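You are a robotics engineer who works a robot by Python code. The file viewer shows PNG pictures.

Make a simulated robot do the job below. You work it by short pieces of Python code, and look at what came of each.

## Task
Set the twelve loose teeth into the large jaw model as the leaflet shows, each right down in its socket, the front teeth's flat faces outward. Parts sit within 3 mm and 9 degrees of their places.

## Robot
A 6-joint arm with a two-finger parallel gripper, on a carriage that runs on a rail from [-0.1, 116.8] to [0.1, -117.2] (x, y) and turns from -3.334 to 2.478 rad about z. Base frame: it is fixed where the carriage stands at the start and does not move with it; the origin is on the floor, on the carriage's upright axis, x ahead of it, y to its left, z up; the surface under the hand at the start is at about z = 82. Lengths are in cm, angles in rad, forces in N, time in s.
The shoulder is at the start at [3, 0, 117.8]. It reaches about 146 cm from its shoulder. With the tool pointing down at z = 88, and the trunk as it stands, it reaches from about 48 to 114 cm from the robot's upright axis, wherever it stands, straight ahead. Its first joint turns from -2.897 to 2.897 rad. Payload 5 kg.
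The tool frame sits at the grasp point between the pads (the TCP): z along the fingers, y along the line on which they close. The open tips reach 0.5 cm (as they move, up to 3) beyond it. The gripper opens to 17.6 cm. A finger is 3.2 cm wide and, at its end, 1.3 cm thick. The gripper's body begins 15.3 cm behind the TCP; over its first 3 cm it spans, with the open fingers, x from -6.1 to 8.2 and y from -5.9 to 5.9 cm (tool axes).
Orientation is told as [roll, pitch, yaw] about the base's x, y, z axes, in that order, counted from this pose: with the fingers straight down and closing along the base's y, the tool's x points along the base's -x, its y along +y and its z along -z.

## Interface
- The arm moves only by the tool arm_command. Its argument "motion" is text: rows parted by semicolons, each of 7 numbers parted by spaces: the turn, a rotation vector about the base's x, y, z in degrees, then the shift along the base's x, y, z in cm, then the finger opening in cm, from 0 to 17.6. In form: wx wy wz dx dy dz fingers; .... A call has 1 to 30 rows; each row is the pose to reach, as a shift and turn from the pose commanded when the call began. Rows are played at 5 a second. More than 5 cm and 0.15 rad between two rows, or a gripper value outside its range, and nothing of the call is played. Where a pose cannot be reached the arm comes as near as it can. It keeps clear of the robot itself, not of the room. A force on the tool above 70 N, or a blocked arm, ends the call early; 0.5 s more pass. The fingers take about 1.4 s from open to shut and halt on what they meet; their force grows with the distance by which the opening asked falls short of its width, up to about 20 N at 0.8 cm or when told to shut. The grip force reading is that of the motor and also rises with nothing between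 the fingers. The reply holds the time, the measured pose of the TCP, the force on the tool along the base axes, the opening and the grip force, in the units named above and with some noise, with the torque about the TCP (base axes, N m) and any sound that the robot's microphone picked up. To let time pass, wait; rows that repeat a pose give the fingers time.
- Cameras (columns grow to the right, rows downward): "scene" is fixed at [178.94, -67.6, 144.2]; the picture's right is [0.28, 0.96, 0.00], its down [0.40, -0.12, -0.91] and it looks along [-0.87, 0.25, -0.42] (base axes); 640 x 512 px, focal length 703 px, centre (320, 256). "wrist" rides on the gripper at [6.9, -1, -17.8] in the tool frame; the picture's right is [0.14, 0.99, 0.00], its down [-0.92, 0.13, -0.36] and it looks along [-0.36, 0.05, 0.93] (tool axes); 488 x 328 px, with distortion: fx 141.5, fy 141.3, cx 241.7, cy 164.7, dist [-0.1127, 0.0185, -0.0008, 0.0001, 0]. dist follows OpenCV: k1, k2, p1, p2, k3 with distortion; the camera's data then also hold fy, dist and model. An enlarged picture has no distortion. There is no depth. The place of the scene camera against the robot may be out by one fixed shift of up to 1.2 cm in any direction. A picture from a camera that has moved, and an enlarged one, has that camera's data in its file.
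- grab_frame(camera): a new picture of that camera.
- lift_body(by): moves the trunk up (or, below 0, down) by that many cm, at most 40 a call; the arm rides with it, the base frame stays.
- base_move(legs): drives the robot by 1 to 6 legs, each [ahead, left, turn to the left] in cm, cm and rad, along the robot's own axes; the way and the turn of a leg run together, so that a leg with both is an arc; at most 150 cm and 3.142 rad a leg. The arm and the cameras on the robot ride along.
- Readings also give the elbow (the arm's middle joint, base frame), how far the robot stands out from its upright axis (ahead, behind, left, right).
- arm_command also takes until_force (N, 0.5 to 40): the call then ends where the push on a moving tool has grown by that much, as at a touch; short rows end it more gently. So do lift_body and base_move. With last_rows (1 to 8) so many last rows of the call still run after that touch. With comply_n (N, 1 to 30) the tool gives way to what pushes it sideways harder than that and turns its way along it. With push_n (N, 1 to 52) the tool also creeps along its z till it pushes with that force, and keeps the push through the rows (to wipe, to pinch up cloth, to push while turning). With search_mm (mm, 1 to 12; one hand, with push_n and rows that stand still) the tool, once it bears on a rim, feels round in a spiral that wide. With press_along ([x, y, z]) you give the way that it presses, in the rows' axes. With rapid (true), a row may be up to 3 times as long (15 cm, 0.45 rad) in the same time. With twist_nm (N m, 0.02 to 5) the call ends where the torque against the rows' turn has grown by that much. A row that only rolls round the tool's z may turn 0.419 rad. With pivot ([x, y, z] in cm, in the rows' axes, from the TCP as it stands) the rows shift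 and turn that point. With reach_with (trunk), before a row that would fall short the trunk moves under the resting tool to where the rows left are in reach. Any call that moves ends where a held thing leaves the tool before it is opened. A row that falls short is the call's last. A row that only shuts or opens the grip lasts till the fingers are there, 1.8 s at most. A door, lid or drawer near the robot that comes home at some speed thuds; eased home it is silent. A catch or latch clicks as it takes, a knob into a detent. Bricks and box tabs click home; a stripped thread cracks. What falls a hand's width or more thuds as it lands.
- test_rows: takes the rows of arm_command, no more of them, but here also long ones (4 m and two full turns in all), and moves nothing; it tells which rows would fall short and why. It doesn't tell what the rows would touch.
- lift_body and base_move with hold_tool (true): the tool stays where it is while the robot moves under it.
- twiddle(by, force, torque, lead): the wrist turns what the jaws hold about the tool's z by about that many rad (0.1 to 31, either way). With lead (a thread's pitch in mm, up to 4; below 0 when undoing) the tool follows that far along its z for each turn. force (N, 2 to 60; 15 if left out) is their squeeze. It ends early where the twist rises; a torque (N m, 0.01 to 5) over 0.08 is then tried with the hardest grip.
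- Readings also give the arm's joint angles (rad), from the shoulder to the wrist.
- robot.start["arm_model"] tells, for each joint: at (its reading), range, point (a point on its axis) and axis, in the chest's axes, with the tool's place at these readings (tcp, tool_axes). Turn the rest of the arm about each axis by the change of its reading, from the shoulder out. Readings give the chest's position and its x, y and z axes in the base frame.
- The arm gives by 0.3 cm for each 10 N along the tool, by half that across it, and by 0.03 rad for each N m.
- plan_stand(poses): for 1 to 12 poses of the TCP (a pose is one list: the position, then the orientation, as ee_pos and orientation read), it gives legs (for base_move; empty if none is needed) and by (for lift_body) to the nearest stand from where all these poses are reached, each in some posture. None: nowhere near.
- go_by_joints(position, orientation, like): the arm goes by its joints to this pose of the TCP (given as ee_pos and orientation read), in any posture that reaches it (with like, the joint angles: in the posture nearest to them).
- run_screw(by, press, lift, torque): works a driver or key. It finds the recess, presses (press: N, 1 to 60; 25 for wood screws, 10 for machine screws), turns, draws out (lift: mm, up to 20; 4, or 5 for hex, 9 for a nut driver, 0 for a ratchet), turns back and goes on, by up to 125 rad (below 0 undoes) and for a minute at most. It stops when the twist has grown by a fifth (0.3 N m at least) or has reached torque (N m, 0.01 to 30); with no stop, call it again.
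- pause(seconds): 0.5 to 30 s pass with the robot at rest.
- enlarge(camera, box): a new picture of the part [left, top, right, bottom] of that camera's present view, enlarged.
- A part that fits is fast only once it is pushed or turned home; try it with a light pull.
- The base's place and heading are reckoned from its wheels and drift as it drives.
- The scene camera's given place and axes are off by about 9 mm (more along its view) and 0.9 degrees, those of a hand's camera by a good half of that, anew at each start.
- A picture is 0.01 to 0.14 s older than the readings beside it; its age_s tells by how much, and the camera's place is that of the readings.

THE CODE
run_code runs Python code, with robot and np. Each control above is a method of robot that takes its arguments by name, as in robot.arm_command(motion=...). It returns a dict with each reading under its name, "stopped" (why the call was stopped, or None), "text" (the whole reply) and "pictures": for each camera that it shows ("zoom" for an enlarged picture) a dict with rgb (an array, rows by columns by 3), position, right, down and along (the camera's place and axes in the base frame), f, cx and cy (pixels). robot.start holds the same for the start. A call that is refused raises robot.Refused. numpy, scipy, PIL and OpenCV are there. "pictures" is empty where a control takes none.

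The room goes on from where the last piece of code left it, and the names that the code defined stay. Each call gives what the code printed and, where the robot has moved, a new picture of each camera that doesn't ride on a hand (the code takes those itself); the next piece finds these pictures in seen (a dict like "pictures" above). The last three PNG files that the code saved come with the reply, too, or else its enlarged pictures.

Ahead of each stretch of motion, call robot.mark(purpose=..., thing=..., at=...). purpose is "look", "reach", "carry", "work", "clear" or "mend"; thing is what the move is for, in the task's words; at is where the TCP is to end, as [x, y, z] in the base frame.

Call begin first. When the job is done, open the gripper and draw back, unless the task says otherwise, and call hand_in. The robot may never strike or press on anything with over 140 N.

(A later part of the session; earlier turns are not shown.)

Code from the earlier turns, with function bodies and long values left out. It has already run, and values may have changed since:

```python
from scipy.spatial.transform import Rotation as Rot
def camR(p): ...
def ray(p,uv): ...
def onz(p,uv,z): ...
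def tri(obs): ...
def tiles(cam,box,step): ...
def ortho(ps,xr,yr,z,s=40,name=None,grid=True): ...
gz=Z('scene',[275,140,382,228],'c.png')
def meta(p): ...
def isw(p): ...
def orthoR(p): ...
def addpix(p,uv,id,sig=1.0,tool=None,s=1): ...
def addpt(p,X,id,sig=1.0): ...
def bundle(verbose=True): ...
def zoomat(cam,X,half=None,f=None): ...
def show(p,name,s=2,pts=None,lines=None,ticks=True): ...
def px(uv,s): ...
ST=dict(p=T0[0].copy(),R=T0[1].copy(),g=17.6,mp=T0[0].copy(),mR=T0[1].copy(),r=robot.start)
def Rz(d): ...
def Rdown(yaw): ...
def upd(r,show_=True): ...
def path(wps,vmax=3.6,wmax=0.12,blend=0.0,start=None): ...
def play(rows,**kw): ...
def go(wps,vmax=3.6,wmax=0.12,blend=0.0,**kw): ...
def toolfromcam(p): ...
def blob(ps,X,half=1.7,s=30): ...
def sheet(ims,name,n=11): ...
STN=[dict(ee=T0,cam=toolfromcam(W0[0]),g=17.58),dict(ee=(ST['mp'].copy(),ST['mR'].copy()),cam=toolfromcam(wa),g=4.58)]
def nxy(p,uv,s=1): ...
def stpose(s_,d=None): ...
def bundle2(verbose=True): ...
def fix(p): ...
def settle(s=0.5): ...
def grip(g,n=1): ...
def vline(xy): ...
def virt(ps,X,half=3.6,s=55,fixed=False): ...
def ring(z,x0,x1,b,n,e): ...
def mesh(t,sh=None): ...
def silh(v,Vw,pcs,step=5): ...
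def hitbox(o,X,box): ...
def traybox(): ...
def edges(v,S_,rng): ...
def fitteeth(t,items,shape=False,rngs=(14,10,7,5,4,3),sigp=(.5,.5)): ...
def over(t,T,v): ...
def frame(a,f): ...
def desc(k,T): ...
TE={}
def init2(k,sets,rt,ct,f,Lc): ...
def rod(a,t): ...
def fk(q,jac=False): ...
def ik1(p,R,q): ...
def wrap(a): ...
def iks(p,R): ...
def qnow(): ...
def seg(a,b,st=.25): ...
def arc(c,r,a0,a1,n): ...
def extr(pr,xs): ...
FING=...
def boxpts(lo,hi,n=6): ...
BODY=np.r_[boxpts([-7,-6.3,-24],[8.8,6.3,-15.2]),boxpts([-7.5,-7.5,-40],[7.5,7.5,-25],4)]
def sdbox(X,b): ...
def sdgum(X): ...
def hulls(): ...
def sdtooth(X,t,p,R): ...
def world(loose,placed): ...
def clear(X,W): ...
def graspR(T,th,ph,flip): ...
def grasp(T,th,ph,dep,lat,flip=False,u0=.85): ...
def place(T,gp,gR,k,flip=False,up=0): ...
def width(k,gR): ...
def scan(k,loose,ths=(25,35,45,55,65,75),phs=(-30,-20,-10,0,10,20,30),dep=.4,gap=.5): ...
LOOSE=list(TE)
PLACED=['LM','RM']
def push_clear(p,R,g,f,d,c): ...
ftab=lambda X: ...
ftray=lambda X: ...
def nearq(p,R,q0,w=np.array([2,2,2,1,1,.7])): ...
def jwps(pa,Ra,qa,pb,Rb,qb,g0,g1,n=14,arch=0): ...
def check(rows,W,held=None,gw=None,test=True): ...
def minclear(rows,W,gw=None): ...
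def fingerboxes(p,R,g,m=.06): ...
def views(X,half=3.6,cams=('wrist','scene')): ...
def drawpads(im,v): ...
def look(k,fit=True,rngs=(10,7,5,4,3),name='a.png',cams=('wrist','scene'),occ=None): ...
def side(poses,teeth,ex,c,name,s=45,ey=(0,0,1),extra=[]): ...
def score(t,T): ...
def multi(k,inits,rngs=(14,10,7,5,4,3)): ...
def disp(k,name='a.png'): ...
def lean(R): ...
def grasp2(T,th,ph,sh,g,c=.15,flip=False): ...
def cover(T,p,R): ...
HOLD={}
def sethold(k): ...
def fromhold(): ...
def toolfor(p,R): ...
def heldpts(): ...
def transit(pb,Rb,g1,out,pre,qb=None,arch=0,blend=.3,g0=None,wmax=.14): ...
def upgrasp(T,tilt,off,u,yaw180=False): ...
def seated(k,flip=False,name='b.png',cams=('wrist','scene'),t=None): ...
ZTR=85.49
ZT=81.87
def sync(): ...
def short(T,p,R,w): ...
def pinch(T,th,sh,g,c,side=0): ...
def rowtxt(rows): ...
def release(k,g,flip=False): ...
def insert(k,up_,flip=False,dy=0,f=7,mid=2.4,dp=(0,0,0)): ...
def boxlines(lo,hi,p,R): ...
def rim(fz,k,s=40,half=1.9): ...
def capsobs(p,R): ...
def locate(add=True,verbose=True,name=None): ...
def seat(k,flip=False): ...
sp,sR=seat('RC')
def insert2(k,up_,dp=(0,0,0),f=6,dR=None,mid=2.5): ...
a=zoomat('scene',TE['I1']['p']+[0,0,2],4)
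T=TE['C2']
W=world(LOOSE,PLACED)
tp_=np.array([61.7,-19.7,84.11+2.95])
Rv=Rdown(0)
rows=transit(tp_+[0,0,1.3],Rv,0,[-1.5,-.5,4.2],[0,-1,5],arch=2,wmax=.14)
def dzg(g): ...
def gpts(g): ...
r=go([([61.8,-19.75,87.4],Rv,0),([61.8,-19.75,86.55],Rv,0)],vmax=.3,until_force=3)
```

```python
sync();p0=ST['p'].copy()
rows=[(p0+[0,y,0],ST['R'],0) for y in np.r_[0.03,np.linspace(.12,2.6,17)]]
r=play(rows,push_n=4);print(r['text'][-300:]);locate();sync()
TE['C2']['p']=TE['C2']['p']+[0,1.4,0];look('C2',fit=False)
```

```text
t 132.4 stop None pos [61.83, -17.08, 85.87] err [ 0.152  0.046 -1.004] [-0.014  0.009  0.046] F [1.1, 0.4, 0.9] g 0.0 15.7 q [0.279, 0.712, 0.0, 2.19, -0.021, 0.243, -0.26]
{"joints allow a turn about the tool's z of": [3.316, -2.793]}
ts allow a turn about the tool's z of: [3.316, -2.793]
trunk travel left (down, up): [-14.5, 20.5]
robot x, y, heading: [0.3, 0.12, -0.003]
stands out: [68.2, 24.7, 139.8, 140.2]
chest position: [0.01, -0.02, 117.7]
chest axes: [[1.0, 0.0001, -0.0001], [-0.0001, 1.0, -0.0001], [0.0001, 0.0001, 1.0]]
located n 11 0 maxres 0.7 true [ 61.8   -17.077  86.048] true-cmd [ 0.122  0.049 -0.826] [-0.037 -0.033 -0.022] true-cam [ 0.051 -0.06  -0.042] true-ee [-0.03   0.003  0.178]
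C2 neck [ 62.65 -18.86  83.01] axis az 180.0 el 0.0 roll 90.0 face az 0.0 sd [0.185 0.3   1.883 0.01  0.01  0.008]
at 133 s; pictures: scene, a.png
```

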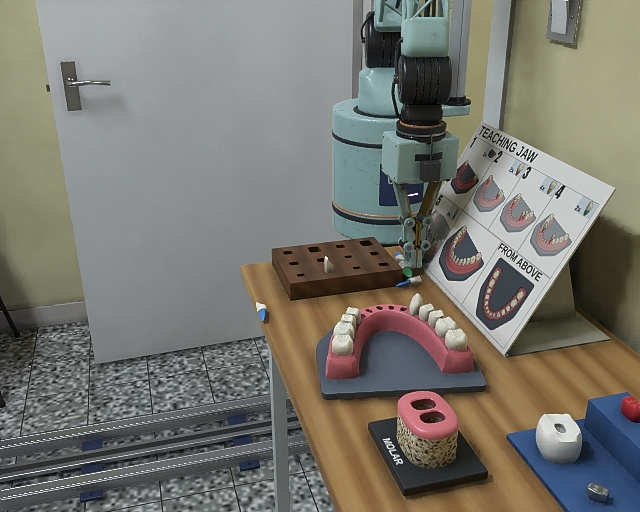

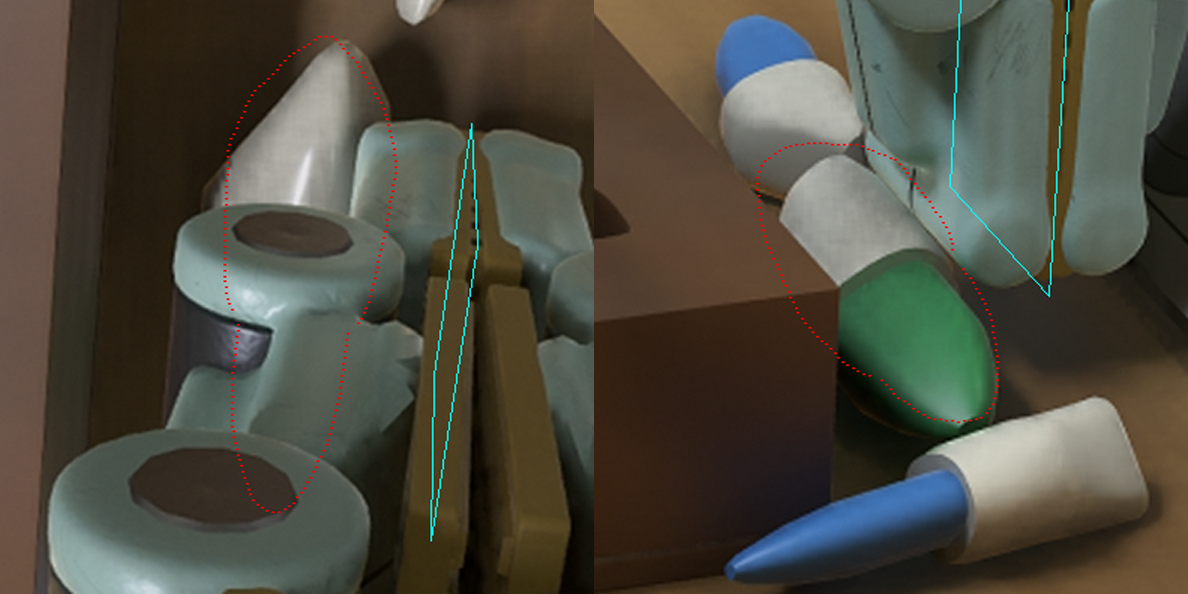

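```python
T=TE['C2'];multi('C2',[([62.65,y,82.72],frame([-1,a,.05],[0,1,.16])) for y in(-19.1,-18.9) for a in(-.06,.04)]);disp('C2')
V=mesh('C')[0]@T['R'].T+T['p'];print(V.min(0),V.max(0))
W=world([l for l in LOOSE if l!='C2'],PLACED)
def vgrasp(T,th,ph,uc,g,c,yaw=0,side=0):
    R,m=graspR(T,th,ph,False);R=Rz(yaw)@R;p=T['p']+T['R'][:,2]*uc-R[:,2]*2.6+R[:,1]*side;return push_clear(p,R,g,ftab,-R[:,2],c),R
def depth(k,p,R):
    """how far each side's widest points lie behind the pads' tip edge"""
    T=TE[k];L=(mesh(k[0])[0]@T['R'].T+T['p']-p)@R;L=L[np.abs(L[:,0])<1.6];out=[]
    for s in(1,-1):
        y=L[:,1]*s;m=y>y.max()-.04;out.append((round(y.max(),2),round(2.85-L[m,2].max(),2),round(2.85-L[m,2].min(),2)))
    return np.array(out).ravel()
for uc,g in((.6,2.6),(-1.75,2.2)):
  for ph in(0,-5,-10,-15):
    for c in(.15,.5):
        gp,gR=vgrasp(T,87,ph,uc,g,c);print(uc,ph,c,clear(gpts(g)@gR.T+gp,W),depth('C2',gp,gR))
```

```text
scores [77.0, 73.0, 73.0, 73.0] (np.float64(0.4545553893559743), 83)
C2 neck [ 62.758 -19.034  82.769] axis az 179.8 el 0.9 roll 157.5 face az 89.4 sd [0.332 0.142 1.88  0.009 0.005 0.007]
[ 59.456 -20.134  81.865] [ 65.643 -17.915  83.92 ]
0.6 0 0.15 [(-0.81, 'tray'), (0.15, 'table'), (1.22, 'leaf')] [1.11 0.26 0.83 1.1  0.3  0.68]
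0.6 0 0.5 [(-0.74, 'tray'), (0.5, 'table'), (1.33, 'leaf')] [ 1.11 -0.09  0.48  1.1  -0.05  0.33]
0.6 -5 0.15 [(-0.63, 'tray'), (0.15, 'table'), (1.22, 'leaf')] [1.13 0.18 0.57 1.09 0.04 0.41]
0.6 -5 0.5 [(-0.55, 'tray'), (0.5, 'table'), (1.31, 'leaf')] [ 1.13 -0.17  0.21  1.09 -0.32  0.06]
0.6 -10 0.15 [(-0.39, 'tray'), (0.15, 'table'), (0.96, 'leaf')] [ 1.14  0.07  0.31  1.08 -0.08  0.35]
0.6 -10 0.5 [(-0.31, 'tray'), (0.5, 'table'), (1.08, 'leaf')] [ 1.14 -0.29 -0.05  1.08 -0.44 -0.01]
0.6 -15 0.15 [(-0.14, 'tray'), (0.15, 'table'), (0.59, 'leaf')] [ 1.16 -0.01  0.23  1.06 -0.35  0.08]
0.6 -15 0.5 [(-0.05, 'tray'), (0.5, 'table'), (0.68, 'leaf')] [ 1.16 -0.38 -0.13  1.06 -0.71 -0.28]
-1.75 0 0.15 [(-0.68, 'tray'), (-0.04, 'I3'), (0.15, 'table')] [0.92 0.54 0.84 0.89 0.38 0.62]
-1.75 0 0.5 [(-0.61, 'tray'), (-0.02, 'I3'), (0.5, 'table')] [0.92 0.19 0.49 0.89 0.03 0.27]
-1.75 -5 0.15 [(-0.44, 'tray'), (-0.03, 'I3'), (0.15, 'table')] [0.92 0.46 0.77 0.88 0.15 0.39]
-1.75 -5 0.5 [(-0.36, 'tray'), (0.0, 'I3'), (0.5, 'table')] [ 0.92  0.11  0.41  0.88 -0.2   0.04]
-1.75 -10 0.15 [(-0.22, 'tray'), (-0.01, 'I3'), (0.15, 'table')] [ 0.91  0.23  0.55  0.85 -0.08  0.16]
-1.75 -10 0.5 [(-0.14, 'tray'), (-0.02, 'I3'), (0.5, 'table')] [ 0.91 -0.12  0.19  0.85 -0.43 -0.19]
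-1.75 -15 0.15 [(0.01, 'I3'), (0.04, 'tray'), (0.15, 'table')] [ 0.9   0.15  0.46  0.83 -0.2   0.08]
-1.75 -15 0.5 [(-0.04, 'I3'), (0.13, 'tray'), (0.5, 'table')] [ 0.9  -0.21  0.1   0.83 -0.56 -0.29]
at 133 s; pictures: a.png
```

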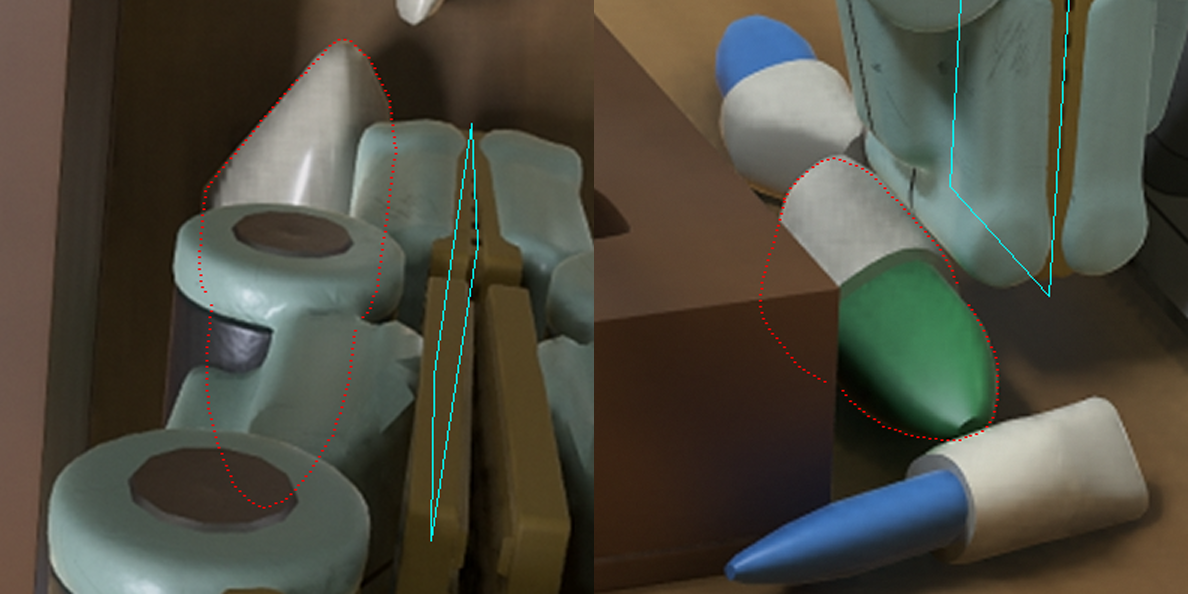

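```python
def Rx(d): return Rot.from_euler('x',d,degrees=True).as_matrix()
g=2.7
def wallpose(ph,ty,tz,x=62.2):
    R=Rx(ph)@Rv;return np.array([x,ty,tz])-R@[0,-g/2,2.85],R,g
h=wallpose(-10,-19.85,84.4);print(lean(h[1]),clear(gpts(g)@h[1].T+h[0],world(LOOSE,PLACED)))
ST['p']=ST['tp']-[0,0,.1]
rows=path([(ST['p']+[0,.2,1.8],None,.3),(h[0]+[0,.4,.6],h[1],g),h],vmax=1,wmax=.06,blend=.3);print(minclear(rows[1:],world(LOOSE,PLACED)))
robot.mark(purpose='reach',thing='canine beside the tray',at=list(wallpose(0,-19.1,82.25)[0]))
play(rows);settle();locate();T['views']=views(T['p']);multi('C2',[([62.75,y,82.75],frame([-1,0,.05],[0,np.cos(a),np.sin(a)])) for y,a in((-19.4,.8),(-19.05,.4),(-18.8,.16))]);disp('C2')
V=mesh('C')[0]@T['R'].T+T['p'];print(V.min(0),V.max(0),V[V[:,1].argmin()])
```

```text
90 [(0.32, 'tray'), (0.88, 'C2'), (1.28, 'leaf')]
(0.32, 'tray')
t 134.6 stop None pos [62.14, -18.0, 87.03] err [-0.06   0.026  0.058] [ 0.489 -0.286  0.116] F [0.0, 0.4, 0.6] g 2.52 0.0 q [0.208, 0.698, 0.0, 2.213, -0.716, 0.25, 0.487]
{"joints allow a turn about the tool's z of": [2.443, -3.491]}
t 135.1 stop None pos [62.14, -17.99, 87.06] err [-0.06   0.036  0.088] [ 0.375 -0.286  0.116] F [-0.1, -0.1, -1.1] g 2.52 0.1 q [0.208, 0.696, 0.0, 2.213, -0.719, 0.251, 0.49]
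{'mean force': [0.13, 0.48, 0.22]}
located n 8 0 maxres 0.6 true [ 62.12  -17.979  87.097] true-cmd [-0.08   0.047  0.124] [ 0.359 -0.293  0.139] true-cam [ 0.057 -0.044  0.056] true-ee [-0.02   0.011  0.037]
scores [164.0, 162.5, -23.0] (np.float64(0.49184179105427056), 199)
C2 neck [ 62.79  -18.724  82.715] axis az -178.3 el 1.6 roll 175.1 face az 91.5 sd [0.172 0.08  1.234 0.005 0.002 0.007]
[ 59.474 -19.873  81.826] [ 65.675 -17.637  83.779] [ 61.627 -19.873  82.797]
at 135 s; pictures: scene, a.png
```

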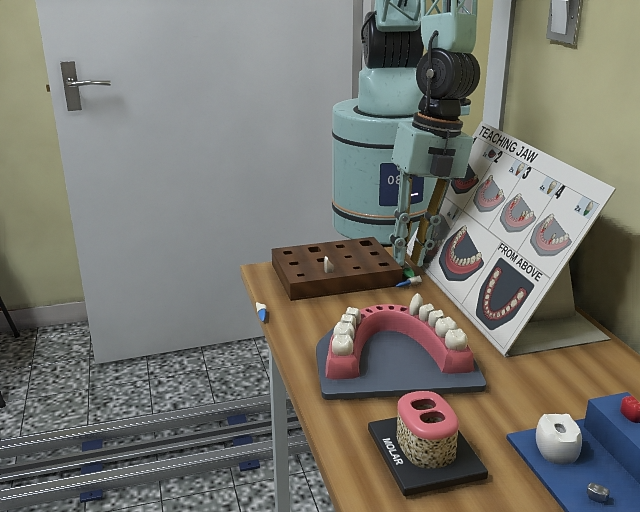

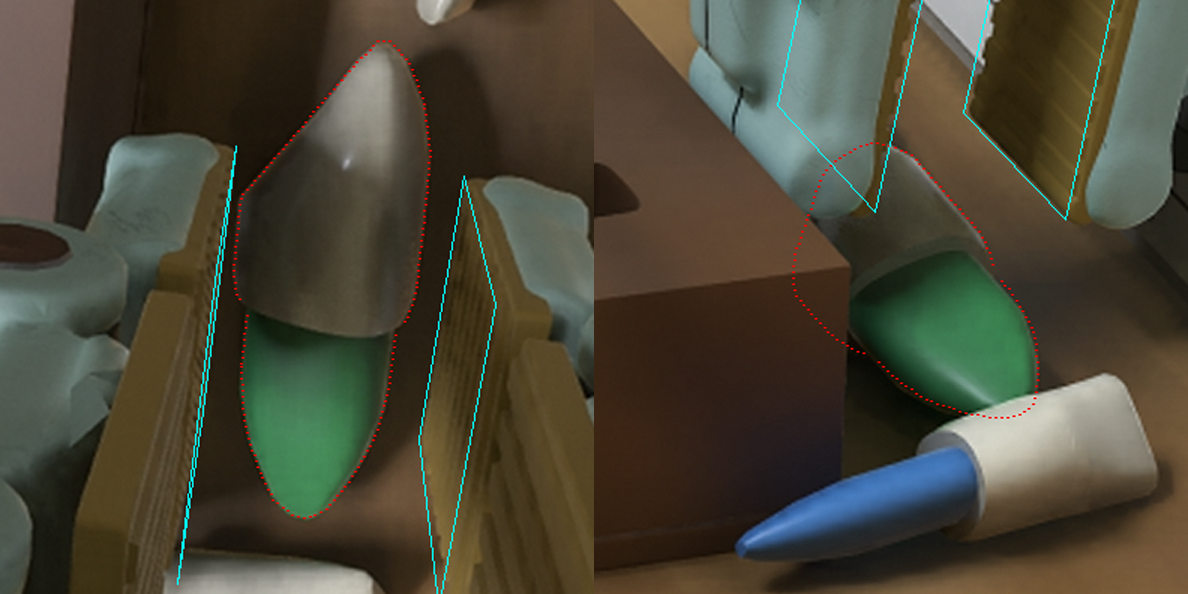

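```python
sph=np.random.RandomState(0).randn(300,3);sph/=np.linalg.norm(sph,axis=1,keepdims=True)
BODY=np.r_[boxpts([-4.2,-6.0,-24],[4.2,6.0,-15.2],9),boxpts([-6.2,-2,-20.5],[-4,2,-15.3],6),boxpts([4,-3,-21.5],[9,1,-16.5],5),sph*7+[0,0,-33.3],boxpts([-3.5,-3.5,-29],[3.5,3.5,-24],3)]
g=2.55;SC=[wallpose(*a) for a in((-10,-19.9,83.4),(-9,-19.72,82.95),(-5,-19.35,82.5),(-3,-19.17,82.27))]
for p,R,_ in SC:
    X=gpts(g)@R.T+p;print(clear(X,W),sdtooth(X,'C',T['p'],T['R']).min().round(2))
U=dict(p=np.array([72.5,-33,82.73]),R=Rz(98)@T['R'])
for th,sh in((45,1.5),(50,1.4),(55,1.3),(60,1.2),(65,1.1),(70,1)):
    gp,gR=grasp2(U,th,0,sh,2.8,.1);p,R=place(U,gp,gR,'LC',0,sh);print(th,'pick',clear(gpts(2.8)@gR.T+gp,W)[:2],cover(U,gp,gR),iks(gp,gR),'put',lean(R),clear(gpts(2.2)@R.T+p,W),iks(p,R))
```

```text
[(0.1, 'tray'), (0.88, 'table'), (0.96, 'leaf')] 0.27
[(0.19, 'tray'), (0.49, 'table'), (0.68, 'leaf')] -0.11
[(0.27, 'table'), (0.29, 'tray'), (0.37, 'leaf')] -0.53
[(0.15, 'table'), (0.17, 'leaf'), (0.32, 'tray')] -0.68
45 pick [(0.1, 'table'), (1.85, 'tray')] (np.float64(0.25), np.float64(1.65)) [array([ 0.661,  1.106,  1.349,  0.498,  1.328, -2.685]), array([ 0.661,  1.106,  1.349, -2.643, -1.328,  0.456])] put 130 [(0.16, 'gum'), (1.03, 'LP1'), (2.01, 'LP2')] [array([ 0.237,  0.828,  2.096, -2.337,  0.621, -0.222]), array([ 0.237,  0.828,  2.096,  0.805, -0.621,  2.92 ])]
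50 pick [(0.1, 'table'), (1.87, 'tray')] (np.float64(0.35), np.float64(1.8)) [array([ 0.645,  1.064,  1.406,  0.47 ,  1.232, -2.672]), array([ 0.645,  1.064,  1.406, -2.672, -1.232,  0.47 ])] put 130 [(0.17, 'gum'), (1.14, 'LP1'), (2.0, 'LP2')] [array([ 0.218,  0.856,  2.129, -2.391,  0.753, -0.14 ])]
55 pick [(0.1, 'table'), (1.9, 'tray')] (np.float64(0.45), np.float64(2.0)) [array([ 0.627,  1.025,  1.462,  0.439,  1.134, -2.652]), array([ 0.627,  1.025,  1.462, -2.702, -1.134,  0.489])] put 130 [(0.16, 'gum'), (1.22, 'LP1'), (2.0, 'LP2')] [array([ 0.2  ,  0.89 ,  2.154, -2.423,  0.885, -0.079])]
60 pick [(0.1, 'table'), (1.91, 'tray')] (np.float64(0.45), np.float64(2.15)) [array([ 0.607,  0.989,  1.518,  0.406,  1.036, -2.627]), array([ 0.607,  0.989,  1.518, -2.735, -1.036,  0.515])] put 130 [(0.16, 'gum'), (1.26, 'LP1'), (1.53, 'leaf')] [array([ 0.184,  0.93 ,  2.171, -2.439,  1.016, -0.03 ])]
65 pick [(0.1, 'table'), (1.91, 'tray')] (np.float64(0.35), np.float64(2.3)) [array([ 0.585,  0.955,  1.572,  0.368,  0.937, -2.592]), array([ 0.585,  0.955,  1.572, -2.773, -0.937,  0.549])] put 130 [(-0.22, 'leaf'), (0.15, 'gum'), (1.27, 'LP1')] [array([ 0.17 ,  0.974,  2.181, -2.444,  1.145,  0.009])]
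70 pick [(0.1, 'table'), (1.9, 'tray')] (np.float64(0.1), np.float64(2.4)) [array([ 0.561,  0.924,  1.626,  0.323,  0.837, -2.547]), array([ 0.561,  0.924,  1.626, -2.819, -0.837,  0.595])] put 130 [(-0.27, 'leaf'), (0.15, 'gum'), (1.23, 'LP1')] [array([ 0.159,  1.022,  2.182, -2.442,  1.269,  0.043])]
at 135 s; pictures: none, as the robot has not moved
```

```python
g=2.55;SC=[wallpose(*a)[:2]+(2.7,) for a in((-10,-19.83,83.45),(-9,-19.66,83.0),(-5.5,-19.38,82.6),(-3.5,-19.26,82.33))]
sync();r=go(SC,vmax=.45,wmax=.04,blend=.3,until_force=7)
if not r['stopped']: grip(0)
locate();T['views']=views(T['p']+[0,.5,0]);multi('C2',[(T['p']+[0,y,0],Rz(a)@T['R']) for y in(.3,.7) for a in(-5,0)]);disp('C2');sethold('C2');print(depth('C2',ST['tp'],ST['tR']))
```

```text
t 136.4 stop stopped in row 4: the force on the tool changed by as much as was asked; the commanded pose now lies on the row's line, as far along as the tool got pos [62.23, -18.03, 86.57] err [ 0.03  -0.217  1.473] [-6.642 -0.263 -0.417] F [-0.1, 1.4, 3.6] g 2.73 0.1 q [0.202, 0.707, 0.0, 2.21, -0.759, 0.255, 0.545]
{"joints allow a turn about the tool's z of": [2.443, -3.491], 'stopped in row 4': "the force on the tool changed by as much as was asked; the commanded pose now lies on the row's line, as far along as the tool got"}
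located n 8 0 maxres 0.7 true [ 62.22  -18.059  86.655] true-cmd [-0.01  -0.029  0.085] [-0.064  0.102  0.005] true-cam [ 0.057 -0.076 -0.003] true-ee [-0.01  -0.029  0.085]
scores [149.5, 144.0, -15.0, -22.0] (np.float64(0.5577875643049379), 200)
C2 neck [ 62.769 -18.713  82.711] axis az -178.3 el 1.6 roll 176.2 face az 91.5 sd [0.177 0.087 1.356 0.006 0.003 0.007]
in hand: neck [-0.54   0.059  3.999] axis [ 0.999 -0.041 -0.025] face [ 0.034  0.97  -0.243] cover None short 1.37
[ 1.15 -1.47 -1.07  1.1  -1.39 -1.09]
at 136 s; pictures: scene, a.png
```

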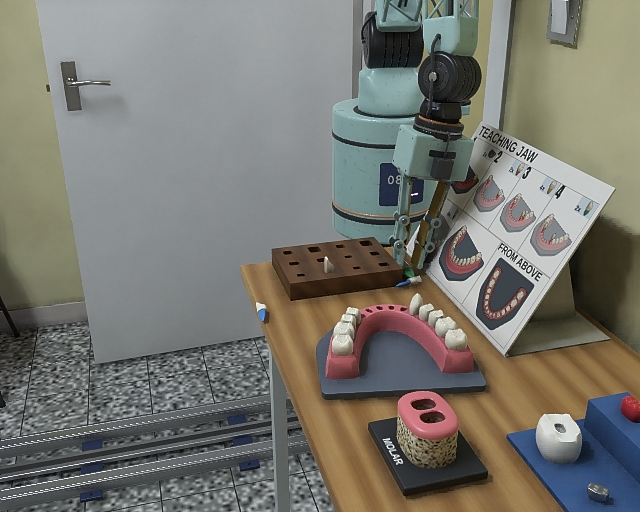

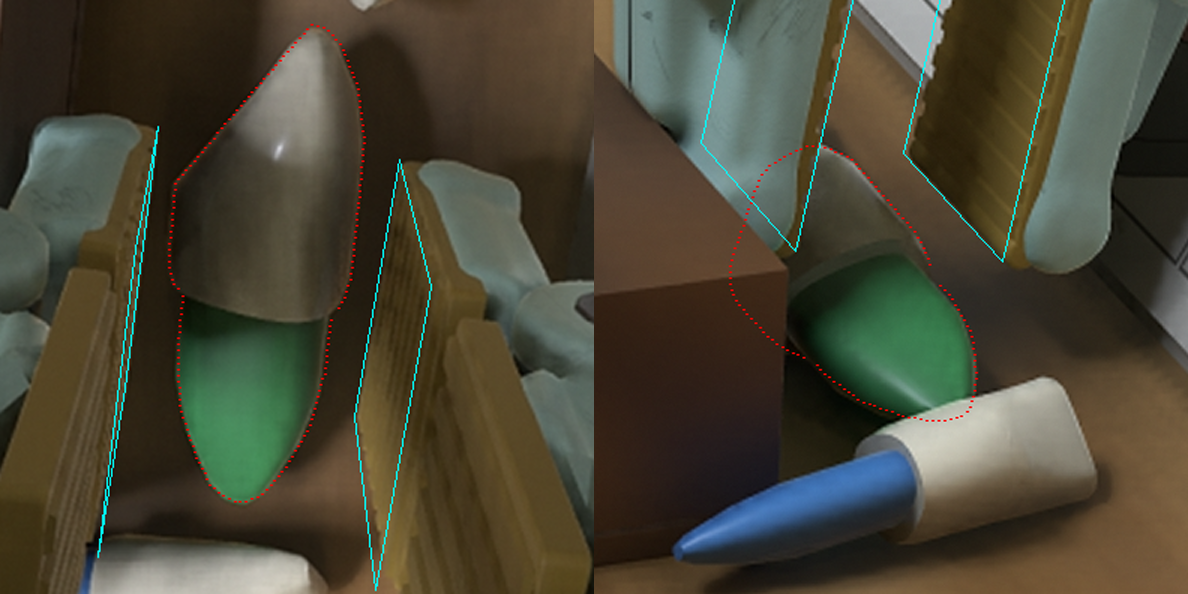

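```python
e=(np.array([62.2,-21.39,ZTR])-ST['tp'])@ST['tR'];print('edge in finger coords',-e[1]-2.73/2,e[2]);print(ST['tp']+ST['tR']@[0,-2.73/2,2.85])
a=zoomat('scene',ST['tp']+[0,0,0],4.2);P=np.array([[0,s*(2.73/2+y),z] for s in(1,-1) for y,z in((1.65,1.4),(2.2,-.7),(2.9,-1.57))])
show(a,'a.png',1.6,lines=[P[:3]@ST['tR'].T+ST['tp'],P[3:]@ST['tR'].T+ST['tp']])
p0,R0_=stpose(STN[0]);P=np.array([[0,s*(17.58/2+y),z-2.48] for s in(1,-1) for y,z in((1.65,1.4),(2.2,-.7),(2.9,-1.57))])@R0_.T+p0
show(gz,'b.png',1.6,lines=[P[3:]])
```

```text
edge in finger coords 1.7071205564087701 1.7371522677536408
[ 62.216 -19.907  84.092]
at 136 s; pictures: a.png, b.png
```

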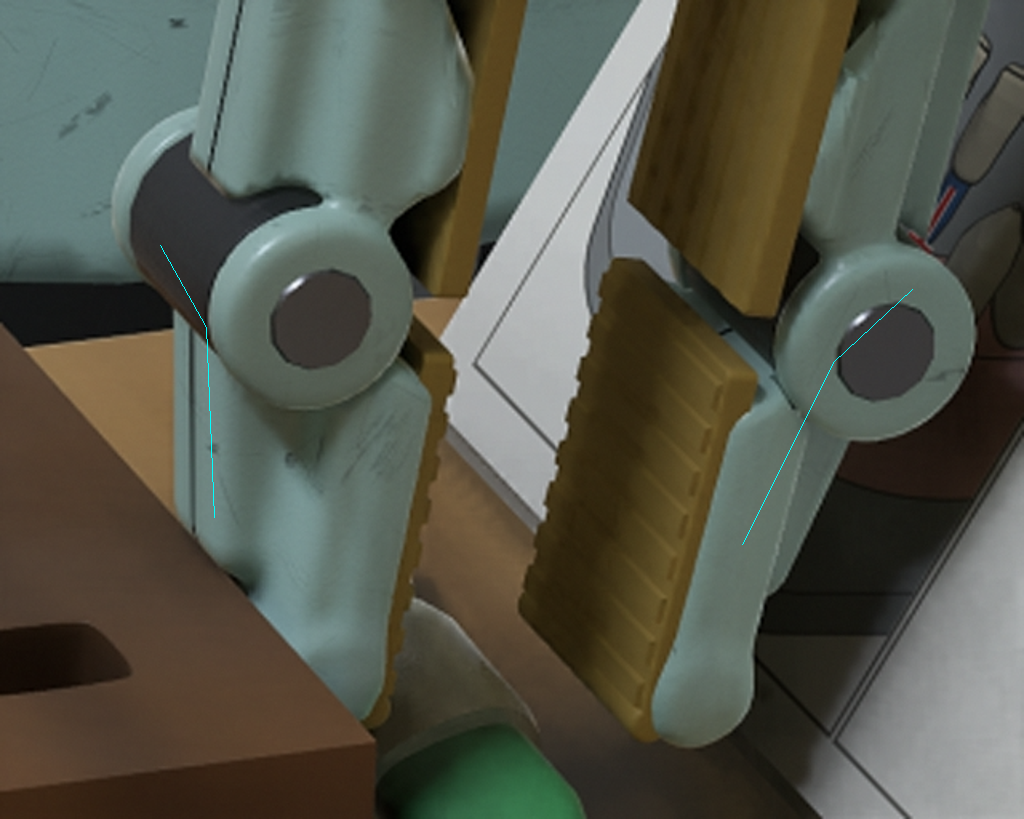

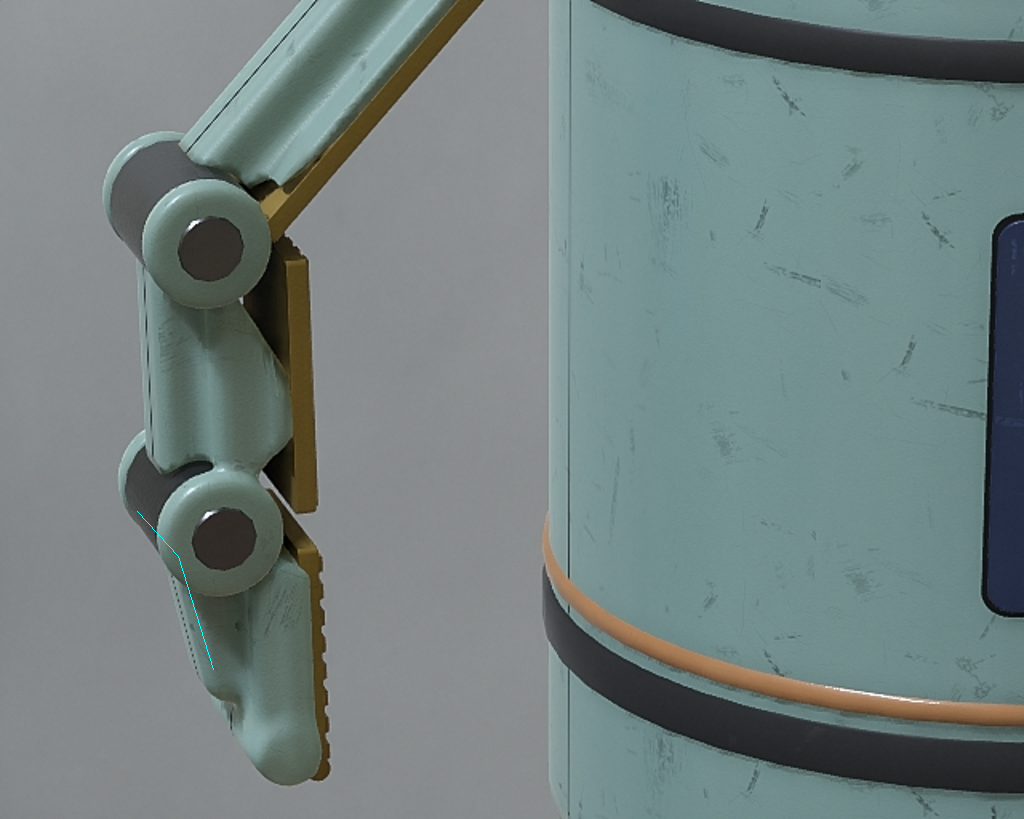

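```python
FING=np.r_[FING,extr(np.r_[seg((1.4,2.05),(1.8,1.8),.12),seg((1.8,1.8),(2.37,-.7),.12)],[-.8,-.4,0,.4,.8])];NF=2*len(FING)
g=2.73;SC=[]
for ph,tz,c in((-13,83.9,.12),(-14,83.25,.1),(-12,83.0,.25),(-8,82.72,.3),(-5,82.45,.2),(-4,82.33,.13)):
    p,R,_=wallpose(ph,-19.5,tz);p=push_clear(p,R,g,ftray,[0,1,0],c);X=gpts(g)@R.T+p;SC.append((p,R,2.7))
    print(ph,p+R@[0,-g/2,2.85],clear(X,W),sdtooth(X,'C',T['p'],T['R']).min().round(2))
```

```text
-13 [ 62.2   -19.757  83.9  ] [(0.12, 'tray'), (0.62, 'leaf'), (1.17, 'table')] 0.57
-14 [ 62.2   -19.803  83.25 ] [(0.1, 'tray'), (0.24, 'leaf'), (0.46, 'table')] 0.13
-12 [ 62.2   -19.587  83.   ] [(0.12, 'leaf'), (0.25, 'tray'), (0.33, 'table')] -0.19
-8 [ 62.2   -19.332  82.72 ] [(0.01, 'leaf'), (0.29, 'table'), (0.3, 'tray')] -0.51
-5 [ 62.2   -19.238  82.45 ] [(-0.06, 'leaf'), (0.19, 'table'), (0.2, 'tray')] -0.63
-4 [ 62.2   -19.235  82.33 ] [(-0.07, 'leaf'), (0.13, 'table'), (0.13, 'tray')] -0.6
at 136 s; pictures: none, as the robot has not moved
```

```python
g=2.42;SC=[]
for ph,tz,c in((-13,84.0,.2),(-14,83.28,.13),(-12,83.02,.27),(-8,82.74,.3),(-5,82.47,.2),(-4,82.35,.15)):
    p,R,_=wallpose(ph,-19.5,tz);p=push_clear(p,R,g,ftray,[0,1,0],c);X=gpts(g)@R.T+p;SC.append((p,R,2.38))
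    print(ph,p+R@[0,-g/2,2.85],clear(X,W),sdtooth(X,'C',T['p'],T['R']).min().round(2))
sync();ST['g']=2.38;r=go(SC,vmax=.45,wmax=.04,blend=.3,until_force=7)
if not r['stopped']: grip(0)
locate();T['views']=views(T['p']+[0,.5,0]);multi('C2',[(T['p']+[0,y,0],Rz(a)@T['R']) for y in(.2,.6) for a in(-5,0)]);disp('C2');sethold('C2');print(depth('C2',ST['tp'],ST['tR']))
```

```text
-13 [ 62.2   -19.679  84.   ] [(0.2, 'tray'), (0.9, 'leaf'), (1.35, 'table')] 0.46
-14 [ 62.2   -19.775  83.28 ] [(0.13, 'tray'), (0.53, 'leaf'), (0.57, 'table')] 0.12
-12 [ 62.2   -19.569  83.02 ] [(0.27, 'tray'), (0.41, 'leaf'), (0.42, 'table')] -0.19
-8 [ 62.2   -19.336  82.74 ] [(0.3, 'tray'), (0.31, 'leaf'), (0.36, 'table')] -0.51
-5 [ 62.2   -19.244  82.47 ] [(0.2, 'tray'), (0.24, 'leaf'), (0.25, 'table')] -0.63
-4 [ 62.2   -19.216  82.35 ] [(0.15, 'tray'), (0.18, 'table'), (0.21, 'leaf')] -0.59
t 138.1 stop stopped in row 6: the force on the tool changed by as much as was asked; the commanded pose now lies on the row's line, as far along as the tool got pos [62.21, -18.09, 85.47] err [ 0.01  -0.279  0.361] [-9.064  0.092  0.295] F [-0.2, 1.0, -0.6] g 2.27 0.1 q [0.176, 0.726, 0.0, 2.217, -0.96, 0.274, 0.759]
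{"joints allow a turn about the tool's z of": [2.269, -3.665], 'stopped in row 6': "the force on the tool changed by as much as was asked; the commanded pose now lies on the row's line, as far along as the tool got"}
located n 8 0 maxres 0.9 true [ 62.16  -17.975  85.615] true-cmd [-0.05   0.115  0.145] [ 0.036 -0.004 -0.029] true-cam [ 0.003  0.044 -0.088] true-ee [-0.05   0.115  0.145]
scores [154.0, 150.5, -11.5, -19.5] (np.float64(0.4945839886183163), 185)
C2 neck [ 62.8   -18.652  82.697] axis az -179.9 el 2.4 roll 174.0 face az 89.9 sd [0.189 0.08  1.06  0.005 0.002 0.007]
in hand: neck [-0.643 -0.005  2.995] axis [ 0.999 -0.007 -0.04 ] face [-0.006  0.946 -0.325] cover None short 1.11
[ 1.11 -0.39  0.03  1.12 -0.37  0.  ]
at 138 s; pictures: scene, a.png
```

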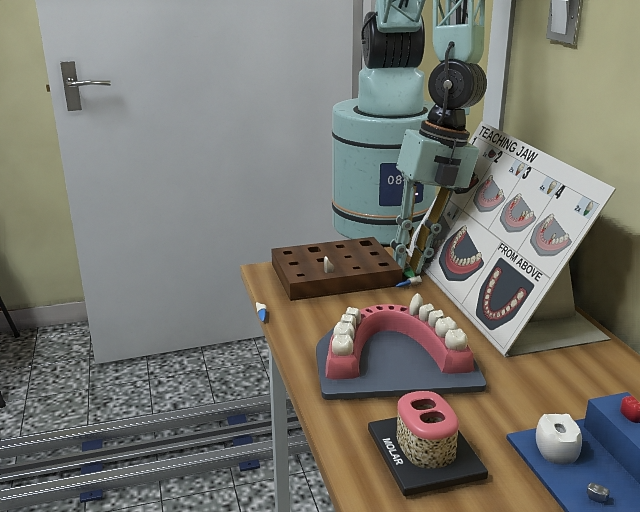

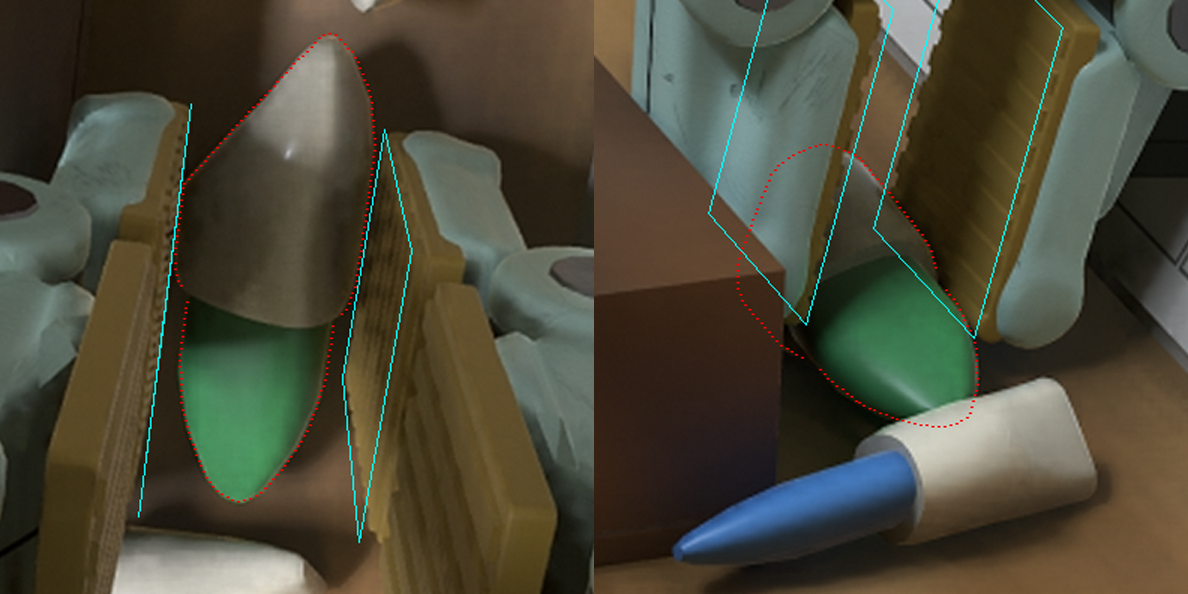

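```python
g=2.42;print(ST['tp']+ST['tR']@[0,-g/2,2.85]);SC=[]
for ph,ty,tz in((-11,-19.35,83.1),(-7.5,-19.17,82.9),(-4.5,-19.24,82.4)):
    p,R,_=wallpose(ph,ty,tz);X=gpts(g)@R.T+p;SC.append((p,R,2.38));print(ph,clear(X,W))
sync();r=go(SC,vmax=.3,wmax=.03,blend=.3,until_force=9)
if not r['stopped']: grip(0)
locate();T['views']=views(T['p']+[0,.5,0]);multi('C2',[(T['p']+[0,y,0],Rz(a)@T['R']) for y in(.2,.6) for a in(-4,0)]);disp('C2');sethold('C2');print(depth('C2',ST['tp'],ST['tR']))
```

```text
[ 62.164 -19.796  83.111]
-11 [(0.36, 'leaf'), (0.45, 'tray'), (0.56, 'table')]
-7.5 [(0.27, 'leaf'), (0.46, 'tray'), (0.55, 'table')]
-4.5 [(0.17, 'tray'), (0.21, 'table'), (0.23, 'leaf')]
t 139.9 stop None pos [62.19, -17.92, 85.28] err [-0.01  -0.11   0.134] [ 0.375  0.114 -0.23 ] F [-0.4, 0.1, 0.6] g 2.32 0.1 q [0.255, 0.726, 0.0, 2.19, -0.325, 0.222, 0.065]
{"joints allow a turn about the tool's z of": [2.967, -2.967]}
t 140.5 stop None pos [62.21, -17.94, 85.25] err [ 0.01  -0.13   0.104] [ 0.948 -0.002 -0.229] F [-0.2, 0.1, -0.2] g 2.32 19.5 q [0.26, 0.726, 0.0, 2.19, -0.284, 0.218, 0.021]
{'mean force': [0.02, 0.26, 0.3], "joints allow a turn about the tool's z of": [2.967, -2.967]}
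located n 8 0 maxres 0.8 true [ 62.185 -17.841  85.27 ] true-cmd [-0.015 -0.031  0.124] [ 0.948 -0.005 -0.131] true-cam [-0.054 -0.072 -0.024] true-ee [-0.025  0.099  0.02 ]
scores [143.0, 140.0, -18.0, -26.5] (np.float64(0.47847220902805565), 196)
C2 neck [ 62.871 -17.99   82.809] axis az -179.9 el 1.3 roll 152.3 face az 89.4 sd [0.187 0.101 0.992 0.005 0.003 0.007]
in hand: neck [-0.686  0.005  2.465] axis [ 1.    -0.006 -0.022] face [-0.007  0.855 -0.518] cover (np.float64(-0.9), np.float64(2.25)) short 1.14
[1.13 0.14 0.59 1.08 0.07 0.28]
at 141 s; pictures: scene, a.png
```

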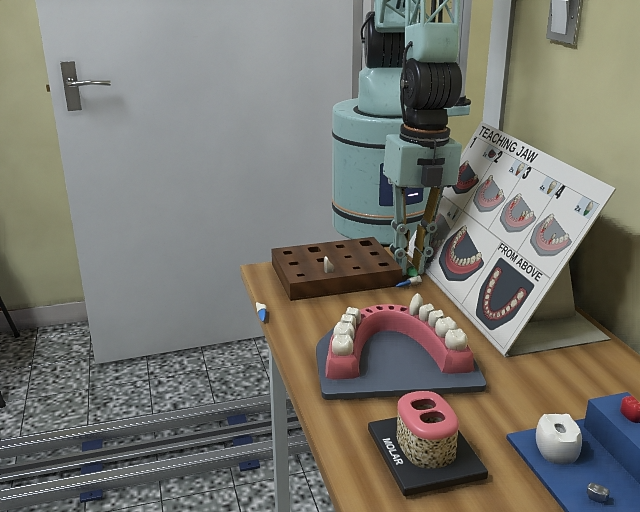

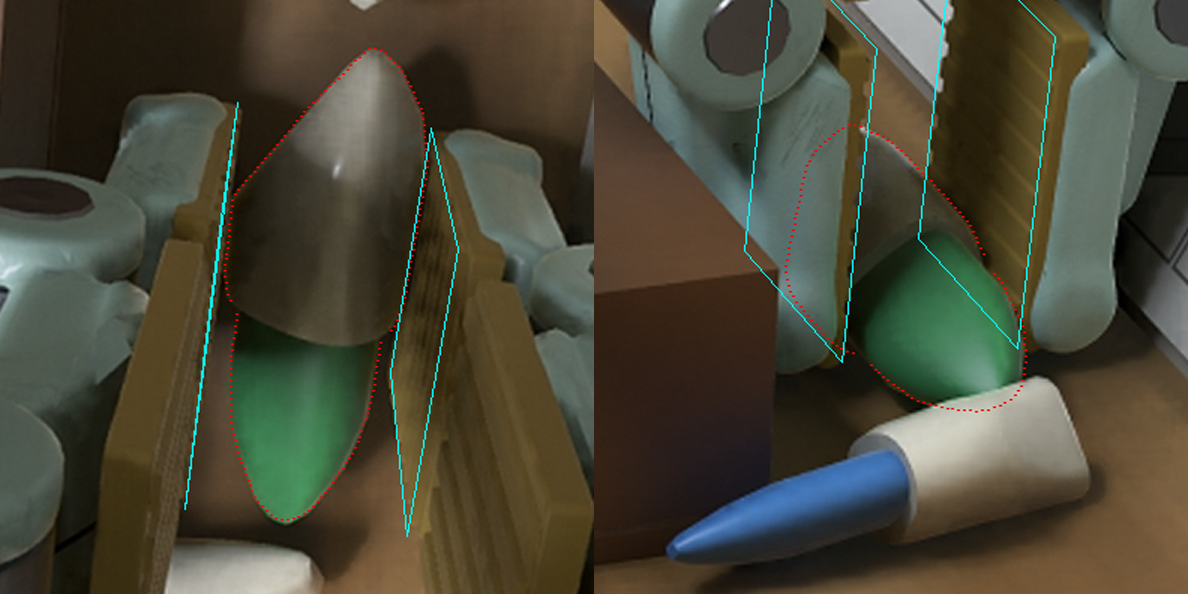

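```python
sync();p0=ST['p'].copy();R=Rdown(97);Vh=mesh('C')[0]@HOLD['R'].T+HOLD['p']
p=np.r_[np.array([72.7,-32.5])-(R@HOLD['p'])[:2],ZT+.06-(Vh@R.T)[:,2].min()];print(p,clear(gpts(3.1)@R.T+p,W),iks(p,R))
rows=path([(p0+[0,0,2],None,0),(p0+[0,-.4,6],None,0),(p+[0,0,5.5],R,0),(p,R,0)],blend=.3,vmax=2.5,wmax=.14);check(rows,W,heldpts(),2.35)
assert minclear(rows,W,2.35)[0]>.2
robot.mark(purpose='carry',thing='canine, clear of the tray',at=list(p))
play(rows);locate();fromhold();look('C2',name='b.png');V=mesh('C')[0]@T['R'].T+T['p'];print(V.min(0))
```

```text
[ 72.789 -33.18   85.33 ] [(0.52, 'table'), (1.59, 'tray'), (2.01, 'I1')] [array([ 0.444,  0.836,  1.815, -0.   ,  0.49 , -2.137])]
19 rows; clearance [('h-table', (0.06, 18)), ('tray', (0.31, 0)), ('table', (0.53, 18)), ('leaf', (0.76, 0)), ('I4', (1.74, 0)), ('I3', (2.0, 1))] max dq 0.18 limit margin 0.37 end q [ 0.444  0.836  1.815 -0.     0.49  -2.137]
every row is in reach
t 144.9 stop None pos [72.78, -33.1, 85.54] err [-0.009  0.08   0.21 ] [-0.186 -0.369 -0.055] F [0.1, -0.3, 0.7] g 2.32 20.0 q [0.443, 0.833, 0.0, 1.822, 0.002, 0.482, -2.135]
{"joints allow a turn about the tool's z of": [5.061, -0.873]}
located n 11 0 maxres 1.2 true [ 72.829 -33.126  85.447] true-cmd [0.04  0.054 0.117] [-0.162 -0.425 -0.122] true-cam [-0.01   0.069 -0.059] true-ee [ 0.049 -0.026 -0.093]
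(np.float64(0.4999255260655993), 196)
C2 neck [ 72.77  -32.471  83.05 ] axis az -82.7 el 2.0 roll 149.8 face az -173.8 sd [0.177 0.084 0.748 0.003 0.004 0.007]
[ 71.696 -35.793  82.135]
at 145 s; pictures: scene, b.png
```

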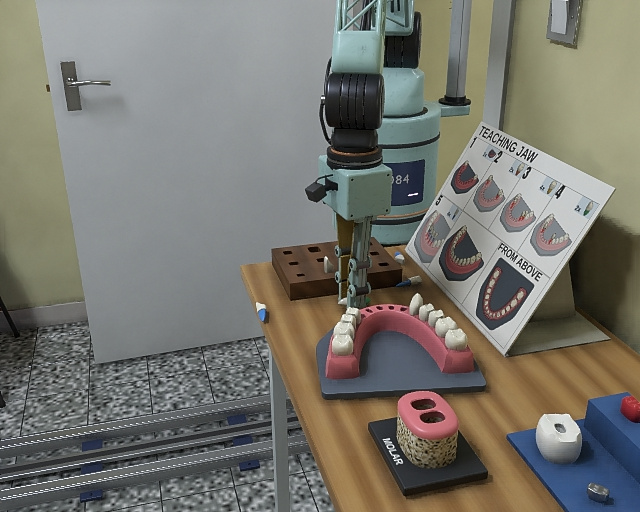

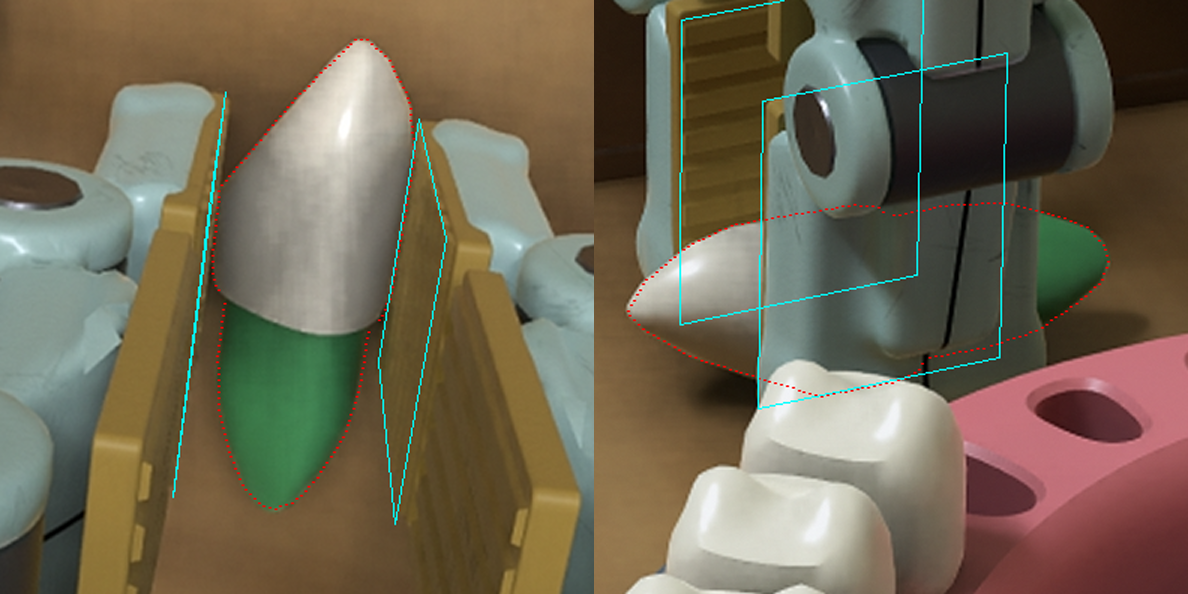

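```python
sync();p=ST['p']-[0,0,.24];play([(p,ST['R'],0),(p,ST['R'],0),(p,ST['R'],3.3)]);locate()
T['views']=views(T['p']);multi('C2',[(T['p']+[x,0,-.3],T['R']@Rz(a)) for x,a in((0,0),(-.35,21),(.25,-15))]);disp('C2')
for th,sh in((50,1.4),(55,1.3),(60,1.2),(65,1.1),(70,1)):
    gp,gR=grasp2(T,th,0,sh,3,.1);p,R=place(T,gp,gR,'LC',0,sh);print(th,'pick',clear(gpts(3.2)@gR.T+gp,W)[:2],cover(T,gp,gR),depth('C2',gp,gR),'put',lean(R),clear(gpts(2.7)@R.T+p,W),iks(p,R))
```

```text
t 145.9 stop None pos [72.9, -33.08, 85.21] err [0.071 0.046 0.003] [0.133 0.19  0.009] F [-0.2, -0.2, 0.2] g 3.27 0.0 q [0.443, 0.836, 0.0, 1.82, 0.0, 0.48, -2.135]
{'mean force': [0.29, 0.06, 0.87], "joints allow a turn about the tool's z of": [5.061, -0.873]}
located n 11 0 maxres 1.3 true [ 72.813 -33.118  85.15 ] true-cmd [-0.016  0.008 -0.057] [0.083 0.155 0.004] true-cam [ 0.059  0.121 -0.03 ] true-ee [-0.087 -0.038 -0.06 ]
scores [160.5, 157.5, -44.0] (np.float64(0.4878506948191097), 191)
C2 neck [ 72.326 -32.501  82.72 ] axis az -83.6 el 2.5 roll 168.7 face az -174.1 sd [0.226 0.088 1.195 0.003 0.005 0.007]
50 pick [(0.1, 'table'), (1.29, 'tray')] (np.float64(0.35), np.float64(1.8)) [ 1.1  -0.22  0.52  1.12 -0.25  0.58] put 136 [(0.16, 'gum'), (1.19, 'LP1'), (2.0, 'LP2')] [array([ 0.259,  0.849,  2.166, -2.579,  0.764, -0.088])]
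55 pick [(0.1, 'table'), (1.32, 'tray')] (np.float64(0.45), np.float64(2.0)) [ 1.1  -0.27  0.41  1.12 -0.3   0.48] put 136 [(0.16, 'gum'), (1.28, 'LP1'), (2.0, 'LP2')] [array([ 0.245,  0.885,  2.194, -2.602,  0.906, -0.039])]
60 pick [(0.1, 'table'), (1.34, 'tray')] (np.float64(0.45), np.float64(2.15)) [ 1.1  -0.26  0.54  1.12 -0.3   0.43] put 136 [(0.15, 'gum'), (1.3, 'LP1'), (2.0, 'LP2')] [array([ 0.232,  0.926,  2.214, -2.611,  1.046, -0.001])]
65 pick [(0.1, 'table'), (1.36, 'tray')] (np.float64(0.35), np.float64(2.3)) [ 1.1  -0.21  0.46  1.12 -0.25  0.42] put 136 [(0.15, 'gum'), (1.32, 'LP1'), (1.46, 'leaf')] [array([ 0.22 ,  0.972,  2.226, -2.613,  1.183,  0.031])]
70 pick [(0.1, 'table'), (1.38, 'tray')] (np.float64(0.05), np.float64(2.45)) [ 1.1  -0.12  0.41  1.12 -0.15  0.45] put 136 [(-0.3, 'leaf'), (0.14, 'gum'), (1.27, 'LP1')] [array([ 0.211,  1.022,  2.228, -2.608,  1.315,  0.059])]
at 146 s; pictures: scene, a.png
```

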